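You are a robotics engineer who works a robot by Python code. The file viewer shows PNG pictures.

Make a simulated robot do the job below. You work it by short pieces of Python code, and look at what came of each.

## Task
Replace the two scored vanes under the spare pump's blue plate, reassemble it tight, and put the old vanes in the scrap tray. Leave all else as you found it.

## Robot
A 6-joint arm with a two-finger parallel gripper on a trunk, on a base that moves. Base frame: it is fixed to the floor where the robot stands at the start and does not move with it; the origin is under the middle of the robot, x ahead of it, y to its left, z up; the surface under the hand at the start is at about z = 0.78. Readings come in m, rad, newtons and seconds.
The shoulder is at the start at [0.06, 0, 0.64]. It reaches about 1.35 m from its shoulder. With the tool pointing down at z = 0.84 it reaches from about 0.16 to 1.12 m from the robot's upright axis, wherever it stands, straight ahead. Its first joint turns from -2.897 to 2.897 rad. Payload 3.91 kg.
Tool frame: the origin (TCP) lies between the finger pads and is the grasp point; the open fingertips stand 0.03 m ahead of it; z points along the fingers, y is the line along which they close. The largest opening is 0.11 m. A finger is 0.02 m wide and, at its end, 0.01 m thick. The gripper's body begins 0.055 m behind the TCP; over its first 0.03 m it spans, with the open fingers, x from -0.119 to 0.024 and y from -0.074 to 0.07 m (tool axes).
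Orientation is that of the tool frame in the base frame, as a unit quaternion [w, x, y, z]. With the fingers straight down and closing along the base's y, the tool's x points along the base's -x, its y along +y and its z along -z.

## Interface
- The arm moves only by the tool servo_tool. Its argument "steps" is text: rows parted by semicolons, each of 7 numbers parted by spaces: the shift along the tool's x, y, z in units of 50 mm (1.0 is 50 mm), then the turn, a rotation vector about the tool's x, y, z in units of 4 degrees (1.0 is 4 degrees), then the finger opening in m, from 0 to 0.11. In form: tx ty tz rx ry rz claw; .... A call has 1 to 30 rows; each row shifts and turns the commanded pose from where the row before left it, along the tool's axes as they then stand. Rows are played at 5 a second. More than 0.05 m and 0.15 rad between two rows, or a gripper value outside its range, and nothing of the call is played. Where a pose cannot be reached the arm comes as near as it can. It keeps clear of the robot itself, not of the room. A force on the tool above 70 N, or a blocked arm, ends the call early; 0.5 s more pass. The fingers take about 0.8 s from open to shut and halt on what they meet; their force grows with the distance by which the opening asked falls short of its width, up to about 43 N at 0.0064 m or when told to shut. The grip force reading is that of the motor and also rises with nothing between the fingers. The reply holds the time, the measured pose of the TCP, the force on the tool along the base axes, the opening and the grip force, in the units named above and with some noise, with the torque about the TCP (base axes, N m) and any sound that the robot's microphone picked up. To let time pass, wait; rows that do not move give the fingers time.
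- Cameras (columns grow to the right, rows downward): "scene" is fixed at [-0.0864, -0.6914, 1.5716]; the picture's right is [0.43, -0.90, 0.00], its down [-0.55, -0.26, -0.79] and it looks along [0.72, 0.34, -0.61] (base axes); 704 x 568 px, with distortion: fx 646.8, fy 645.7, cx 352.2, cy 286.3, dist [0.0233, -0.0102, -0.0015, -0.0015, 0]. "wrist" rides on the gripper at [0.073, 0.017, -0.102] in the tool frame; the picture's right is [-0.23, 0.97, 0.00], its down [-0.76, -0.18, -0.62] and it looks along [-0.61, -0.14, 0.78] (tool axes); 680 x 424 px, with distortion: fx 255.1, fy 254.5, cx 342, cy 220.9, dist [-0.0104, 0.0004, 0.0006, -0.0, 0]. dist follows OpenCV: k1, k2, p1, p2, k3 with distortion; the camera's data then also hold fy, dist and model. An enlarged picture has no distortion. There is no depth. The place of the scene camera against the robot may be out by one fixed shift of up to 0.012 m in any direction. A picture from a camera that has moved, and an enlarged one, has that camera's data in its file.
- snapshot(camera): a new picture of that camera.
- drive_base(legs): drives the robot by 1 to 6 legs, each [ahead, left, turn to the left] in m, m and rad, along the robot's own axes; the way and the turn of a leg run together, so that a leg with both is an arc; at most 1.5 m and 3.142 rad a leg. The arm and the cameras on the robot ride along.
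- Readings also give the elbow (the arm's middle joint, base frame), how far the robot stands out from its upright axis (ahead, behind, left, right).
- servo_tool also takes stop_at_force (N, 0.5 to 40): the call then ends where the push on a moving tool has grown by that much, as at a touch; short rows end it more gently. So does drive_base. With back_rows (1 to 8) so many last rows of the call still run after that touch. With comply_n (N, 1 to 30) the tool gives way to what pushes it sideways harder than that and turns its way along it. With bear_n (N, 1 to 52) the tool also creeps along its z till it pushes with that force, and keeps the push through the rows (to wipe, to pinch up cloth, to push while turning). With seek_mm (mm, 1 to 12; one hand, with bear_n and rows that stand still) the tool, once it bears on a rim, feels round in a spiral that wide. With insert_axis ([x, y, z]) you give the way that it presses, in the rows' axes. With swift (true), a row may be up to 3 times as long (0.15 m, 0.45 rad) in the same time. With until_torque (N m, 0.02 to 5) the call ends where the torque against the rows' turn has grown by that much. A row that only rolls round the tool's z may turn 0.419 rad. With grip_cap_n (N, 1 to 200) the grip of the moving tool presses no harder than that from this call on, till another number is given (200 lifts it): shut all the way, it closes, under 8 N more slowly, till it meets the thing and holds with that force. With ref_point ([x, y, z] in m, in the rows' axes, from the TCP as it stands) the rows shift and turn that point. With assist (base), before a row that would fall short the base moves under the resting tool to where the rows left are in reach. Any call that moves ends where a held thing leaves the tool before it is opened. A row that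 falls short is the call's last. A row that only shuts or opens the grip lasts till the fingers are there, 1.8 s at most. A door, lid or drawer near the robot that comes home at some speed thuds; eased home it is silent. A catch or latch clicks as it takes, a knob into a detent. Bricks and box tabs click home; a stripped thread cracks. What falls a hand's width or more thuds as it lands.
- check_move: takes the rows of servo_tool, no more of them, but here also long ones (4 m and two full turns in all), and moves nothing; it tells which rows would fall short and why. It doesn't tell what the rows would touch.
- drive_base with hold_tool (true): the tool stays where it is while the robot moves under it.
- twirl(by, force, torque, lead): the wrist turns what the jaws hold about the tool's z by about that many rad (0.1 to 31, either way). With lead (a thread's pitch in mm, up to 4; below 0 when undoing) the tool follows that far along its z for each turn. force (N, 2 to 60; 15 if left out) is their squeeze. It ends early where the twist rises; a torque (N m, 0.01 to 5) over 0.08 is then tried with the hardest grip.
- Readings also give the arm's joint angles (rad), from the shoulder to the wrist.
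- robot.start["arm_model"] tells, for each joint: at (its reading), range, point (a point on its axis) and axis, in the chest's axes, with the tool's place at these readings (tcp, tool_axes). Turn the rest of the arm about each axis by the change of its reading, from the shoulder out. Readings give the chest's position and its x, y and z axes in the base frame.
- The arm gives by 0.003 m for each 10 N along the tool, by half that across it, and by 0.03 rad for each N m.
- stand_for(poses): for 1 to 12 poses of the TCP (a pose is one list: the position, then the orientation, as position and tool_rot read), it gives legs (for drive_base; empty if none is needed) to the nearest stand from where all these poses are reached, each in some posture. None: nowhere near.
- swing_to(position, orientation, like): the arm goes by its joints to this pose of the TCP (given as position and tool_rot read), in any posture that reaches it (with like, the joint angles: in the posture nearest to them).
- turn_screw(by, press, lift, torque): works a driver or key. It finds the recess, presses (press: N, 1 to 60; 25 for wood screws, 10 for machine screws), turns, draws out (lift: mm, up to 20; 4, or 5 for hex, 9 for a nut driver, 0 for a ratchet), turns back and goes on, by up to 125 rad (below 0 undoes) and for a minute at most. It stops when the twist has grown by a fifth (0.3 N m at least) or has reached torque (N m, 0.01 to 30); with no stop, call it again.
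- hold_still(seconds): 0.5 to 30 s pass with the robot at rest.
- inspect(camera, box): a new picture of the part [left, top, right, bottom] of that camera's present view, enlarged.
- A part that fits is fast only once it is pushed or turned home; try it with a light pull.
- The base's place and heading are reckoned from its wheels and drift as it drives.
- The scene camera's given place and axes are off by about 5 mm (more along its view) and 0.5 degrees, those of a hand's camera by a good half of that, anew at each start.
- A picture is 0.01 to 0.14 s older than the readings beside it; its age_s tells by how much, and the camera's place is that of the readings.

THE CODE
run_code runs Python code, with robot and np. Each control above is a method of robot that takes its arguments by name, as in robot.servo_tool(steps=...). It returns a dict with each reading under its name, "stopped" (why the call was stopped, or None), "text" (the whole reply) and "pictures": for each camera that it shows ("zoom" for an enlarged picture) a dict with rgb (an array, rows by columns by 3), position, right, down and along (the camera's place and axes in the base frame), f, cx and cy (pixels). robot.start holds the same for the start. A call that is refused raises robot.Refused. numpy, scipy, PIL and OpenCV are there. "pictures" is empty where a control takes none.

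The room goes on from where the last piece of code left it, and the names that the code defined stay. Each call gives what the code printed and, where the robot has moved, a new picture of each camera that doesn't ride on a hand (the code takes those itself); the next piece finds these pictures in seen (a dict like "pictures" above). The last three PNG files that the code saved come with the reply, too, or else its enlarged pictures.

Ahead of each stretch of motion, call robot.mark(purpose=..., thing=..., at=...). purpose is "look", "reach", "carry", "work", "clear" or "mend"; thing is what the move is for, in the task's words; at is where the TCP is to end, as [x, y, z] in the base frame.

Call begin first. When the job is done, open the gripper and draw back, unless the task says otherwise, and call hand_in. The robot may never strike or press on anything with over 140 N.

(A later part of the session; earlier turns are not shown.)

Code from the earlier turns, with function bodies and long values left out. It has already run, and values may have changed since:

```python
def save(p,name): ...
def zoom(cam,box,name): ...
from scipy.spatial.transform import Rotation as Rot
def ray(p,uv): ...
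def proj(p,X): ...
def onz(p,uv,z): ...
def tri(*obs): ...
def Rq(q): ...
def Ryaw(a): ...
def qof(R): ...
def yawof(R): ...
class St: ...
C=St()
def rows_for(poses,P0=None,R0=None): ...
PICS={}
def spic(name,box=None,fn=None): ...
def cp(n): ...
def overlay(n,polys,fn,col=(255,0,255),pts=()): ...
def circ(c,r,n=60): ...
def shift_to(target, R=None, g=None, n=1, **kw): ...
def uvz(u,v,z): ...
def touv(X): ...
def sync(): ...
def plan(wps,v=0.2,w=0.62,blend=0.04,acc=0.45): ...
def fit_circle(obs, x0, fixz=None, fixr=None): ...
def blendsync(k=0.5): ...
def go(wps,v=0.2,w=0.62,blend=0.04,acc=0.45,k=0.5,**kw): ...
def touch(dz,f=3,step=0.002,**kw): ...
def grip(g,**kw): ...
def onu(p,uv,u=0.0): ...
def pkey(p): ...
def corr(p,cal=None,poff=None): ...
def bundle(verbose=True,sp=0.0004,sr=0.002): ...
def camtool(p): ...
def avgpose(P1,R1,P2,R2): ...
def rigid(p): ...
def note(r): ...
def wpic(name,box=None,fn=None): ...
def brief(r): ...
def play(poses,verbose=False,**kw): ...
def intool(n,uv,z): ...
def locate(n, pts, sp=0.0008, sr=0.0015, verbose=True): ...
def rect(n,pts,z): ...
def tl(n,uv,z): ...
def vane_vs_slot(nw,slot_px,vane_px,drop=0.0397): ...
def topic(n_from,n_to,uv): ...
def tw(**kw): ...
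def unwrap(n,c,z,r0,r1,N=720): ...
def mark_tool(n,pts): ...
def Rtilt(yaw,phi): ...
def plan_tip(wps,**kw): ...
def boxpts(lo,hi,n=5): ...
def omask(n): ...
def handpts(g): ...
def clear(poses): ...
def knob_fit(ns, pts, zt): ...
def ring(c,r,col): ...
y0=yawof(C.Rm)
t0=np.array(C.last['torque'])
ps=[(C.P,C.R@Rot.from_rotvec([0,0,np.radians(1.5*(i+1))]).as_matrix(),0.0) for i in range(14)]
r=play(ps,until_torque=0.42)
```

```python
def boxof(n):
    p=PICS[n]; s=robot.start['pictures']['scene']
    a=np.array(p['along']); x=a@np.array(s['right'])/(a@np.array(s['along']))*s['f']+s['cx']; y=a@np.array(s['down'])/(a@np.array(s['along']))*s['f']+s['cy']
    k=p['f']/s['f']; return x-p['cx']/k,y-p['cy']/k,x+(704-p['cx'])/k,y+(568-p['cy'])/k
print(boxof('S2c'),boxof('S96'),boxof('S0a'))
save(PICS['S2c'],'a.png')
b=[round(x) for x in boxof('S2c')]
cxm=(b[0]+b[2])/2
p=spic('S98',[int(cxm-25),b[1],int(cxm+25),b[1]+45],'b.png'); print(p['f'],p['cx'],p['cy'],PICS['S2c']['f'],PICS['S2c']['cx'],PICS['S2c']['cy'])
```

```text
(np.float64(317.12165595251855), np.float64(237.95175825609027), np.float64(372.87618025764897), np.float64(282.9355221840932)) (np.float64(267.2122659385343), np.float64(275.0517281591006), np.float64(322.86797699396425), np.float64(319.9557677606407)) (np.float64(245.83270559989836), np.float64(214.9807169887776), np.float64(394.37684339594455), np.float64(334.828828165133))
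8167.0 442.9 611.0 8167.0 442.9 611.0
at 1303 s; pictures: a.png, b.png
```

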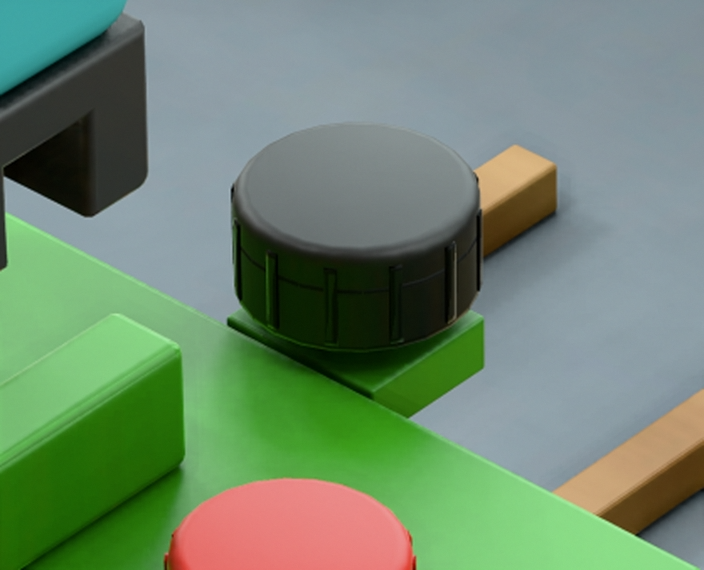

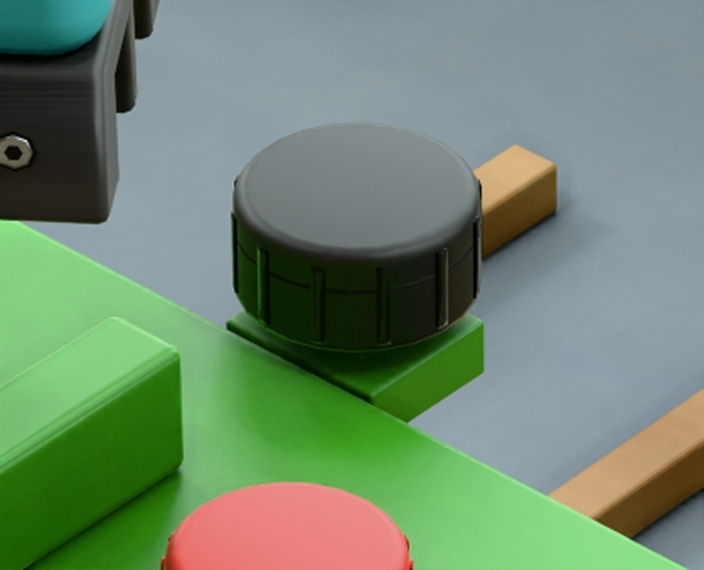

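```python
sync()
end=uvz(-0.15,0.10,1.19)
robot.mark(purpose='clear',thing='near case knob',at=list(map(float,end)))
g0=C.g; C.g=0.046
wps=[(uvz(-0.058,0.0,1.09),C.R,0.046),(end,Ryaw(-120),0.08)]
ps=plan(wps,v=0.2,blend=0.04); print(clear(ps)); C.g=g0
grip(0.046)
play(ps)
p=spic('S99',[255,215,385,335],'a.png'); save(PICS['S0a'],'b.png')
from PIL import Image
Image.fromarray(robot.start['pictures']['scene']['rgb']).save('c.png')
```

```text
[(('fing', 'lugs'), np.float64(11.0)), (('fing', 'case'), np.float64(12.0)), (('fing', 'red'), np.float64(16.1)), (('fing', 's1'), np.float64(18.4)), (('fing', 'stack'), np.float64(25.0))]
t 1303.8 pos [ 0.533  -0.294   1.0282] uvz [-0.0571 -0.0002  1.0282] err mm [ 0.8 -0.9 -0.4] [-0.8  0.4  0.5] yaw -159.5 rot err [0.09 0.08 0.45] F [0.4, -1.0, 0.5] T [0.02, 0.0, 0.0] gap 0.0457 0.0 stop None
['mean force: [0.62, 0.64, 0.04]']
t 1306.6 pos [ 0.4706 -0.1717  1.1901] uvz [-0.1503  0.1006  1.1901] err mm [ 0.2  0.5 -0.3] [-0.4  0.8  0.5] yaw -119.6 rot err [0.14 0.16 0.4 ] F [-0.1, -0.2, -0.4] T [0.01, 0.02, 0.0] gap 0.0797 0.0 stop None
at 1307 s; pictures: scene, a.png, b.png, c.png
```

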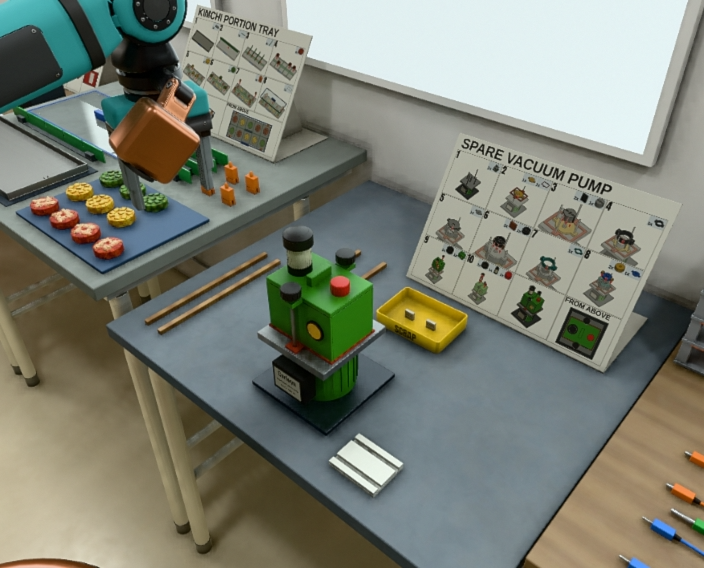

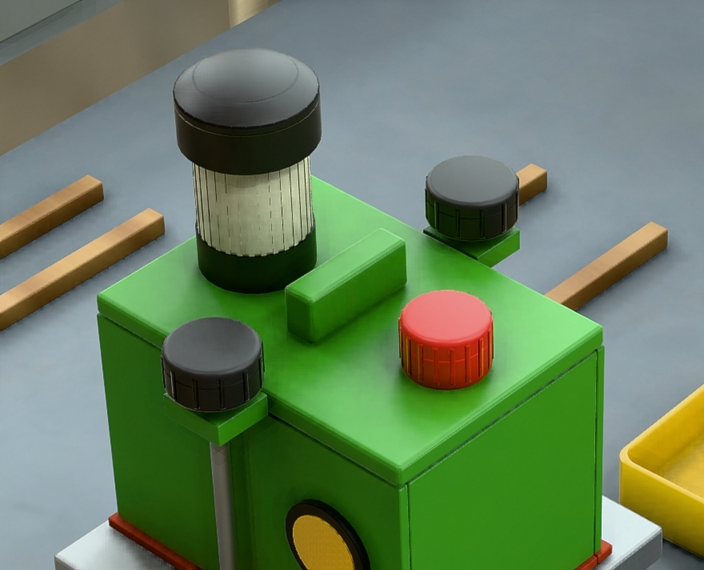

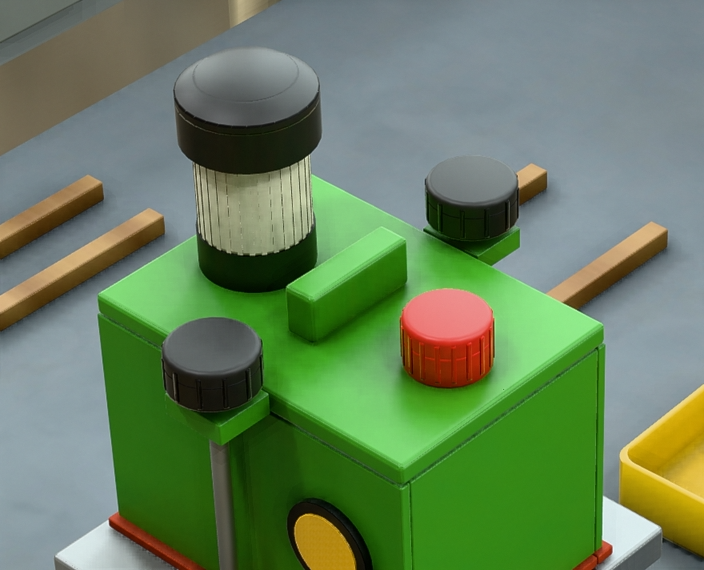

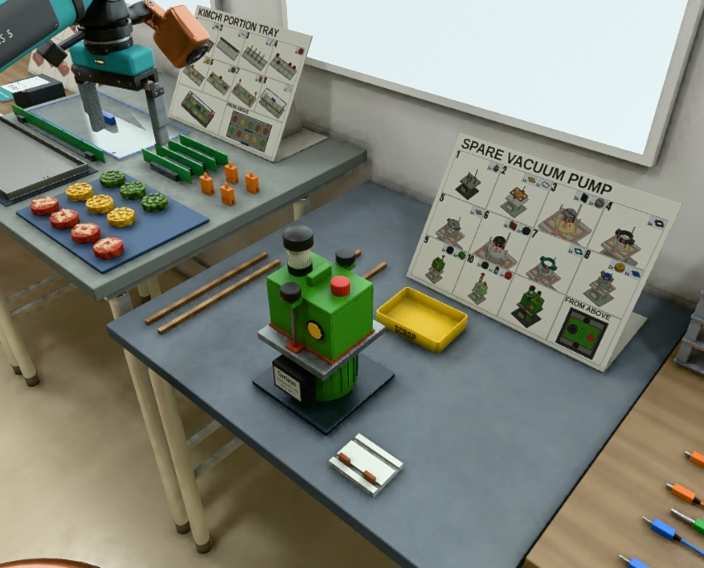

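```python
spic('S100',[370,275,475,360],'a.png')
spic('S101',[245,300,400,435],'b.png')
spic('S102',[440,125,690,380],'c.png')
```

```text
at 1307 s; pictures: a.png, b.png, c.png
```

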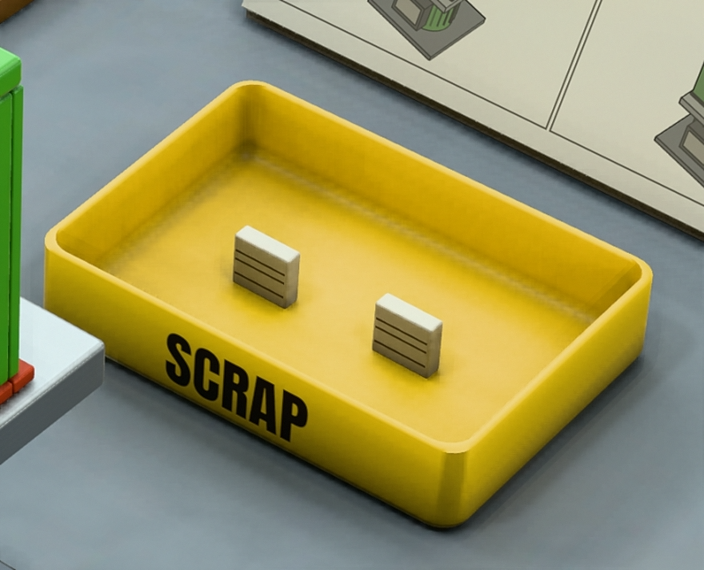

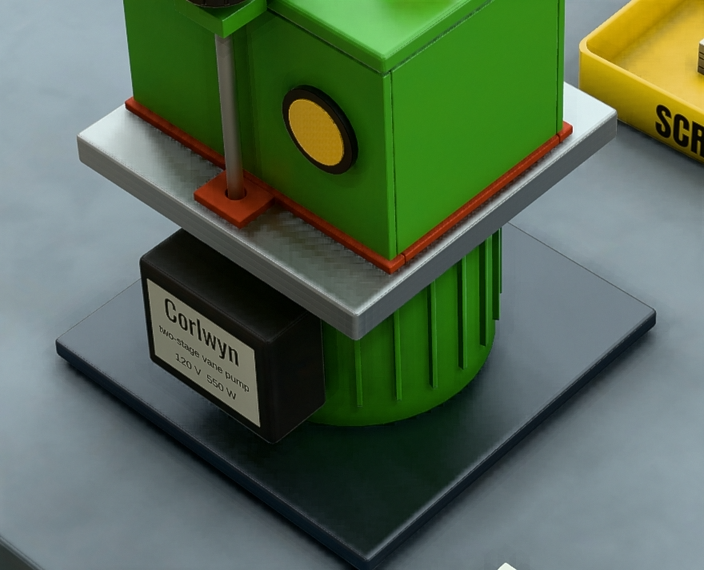

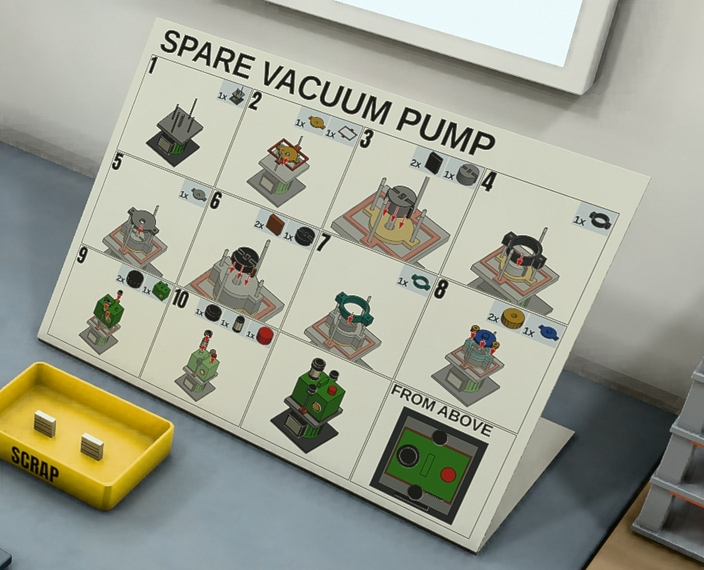

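Request:
hand_in()

```text
Handed in.
```

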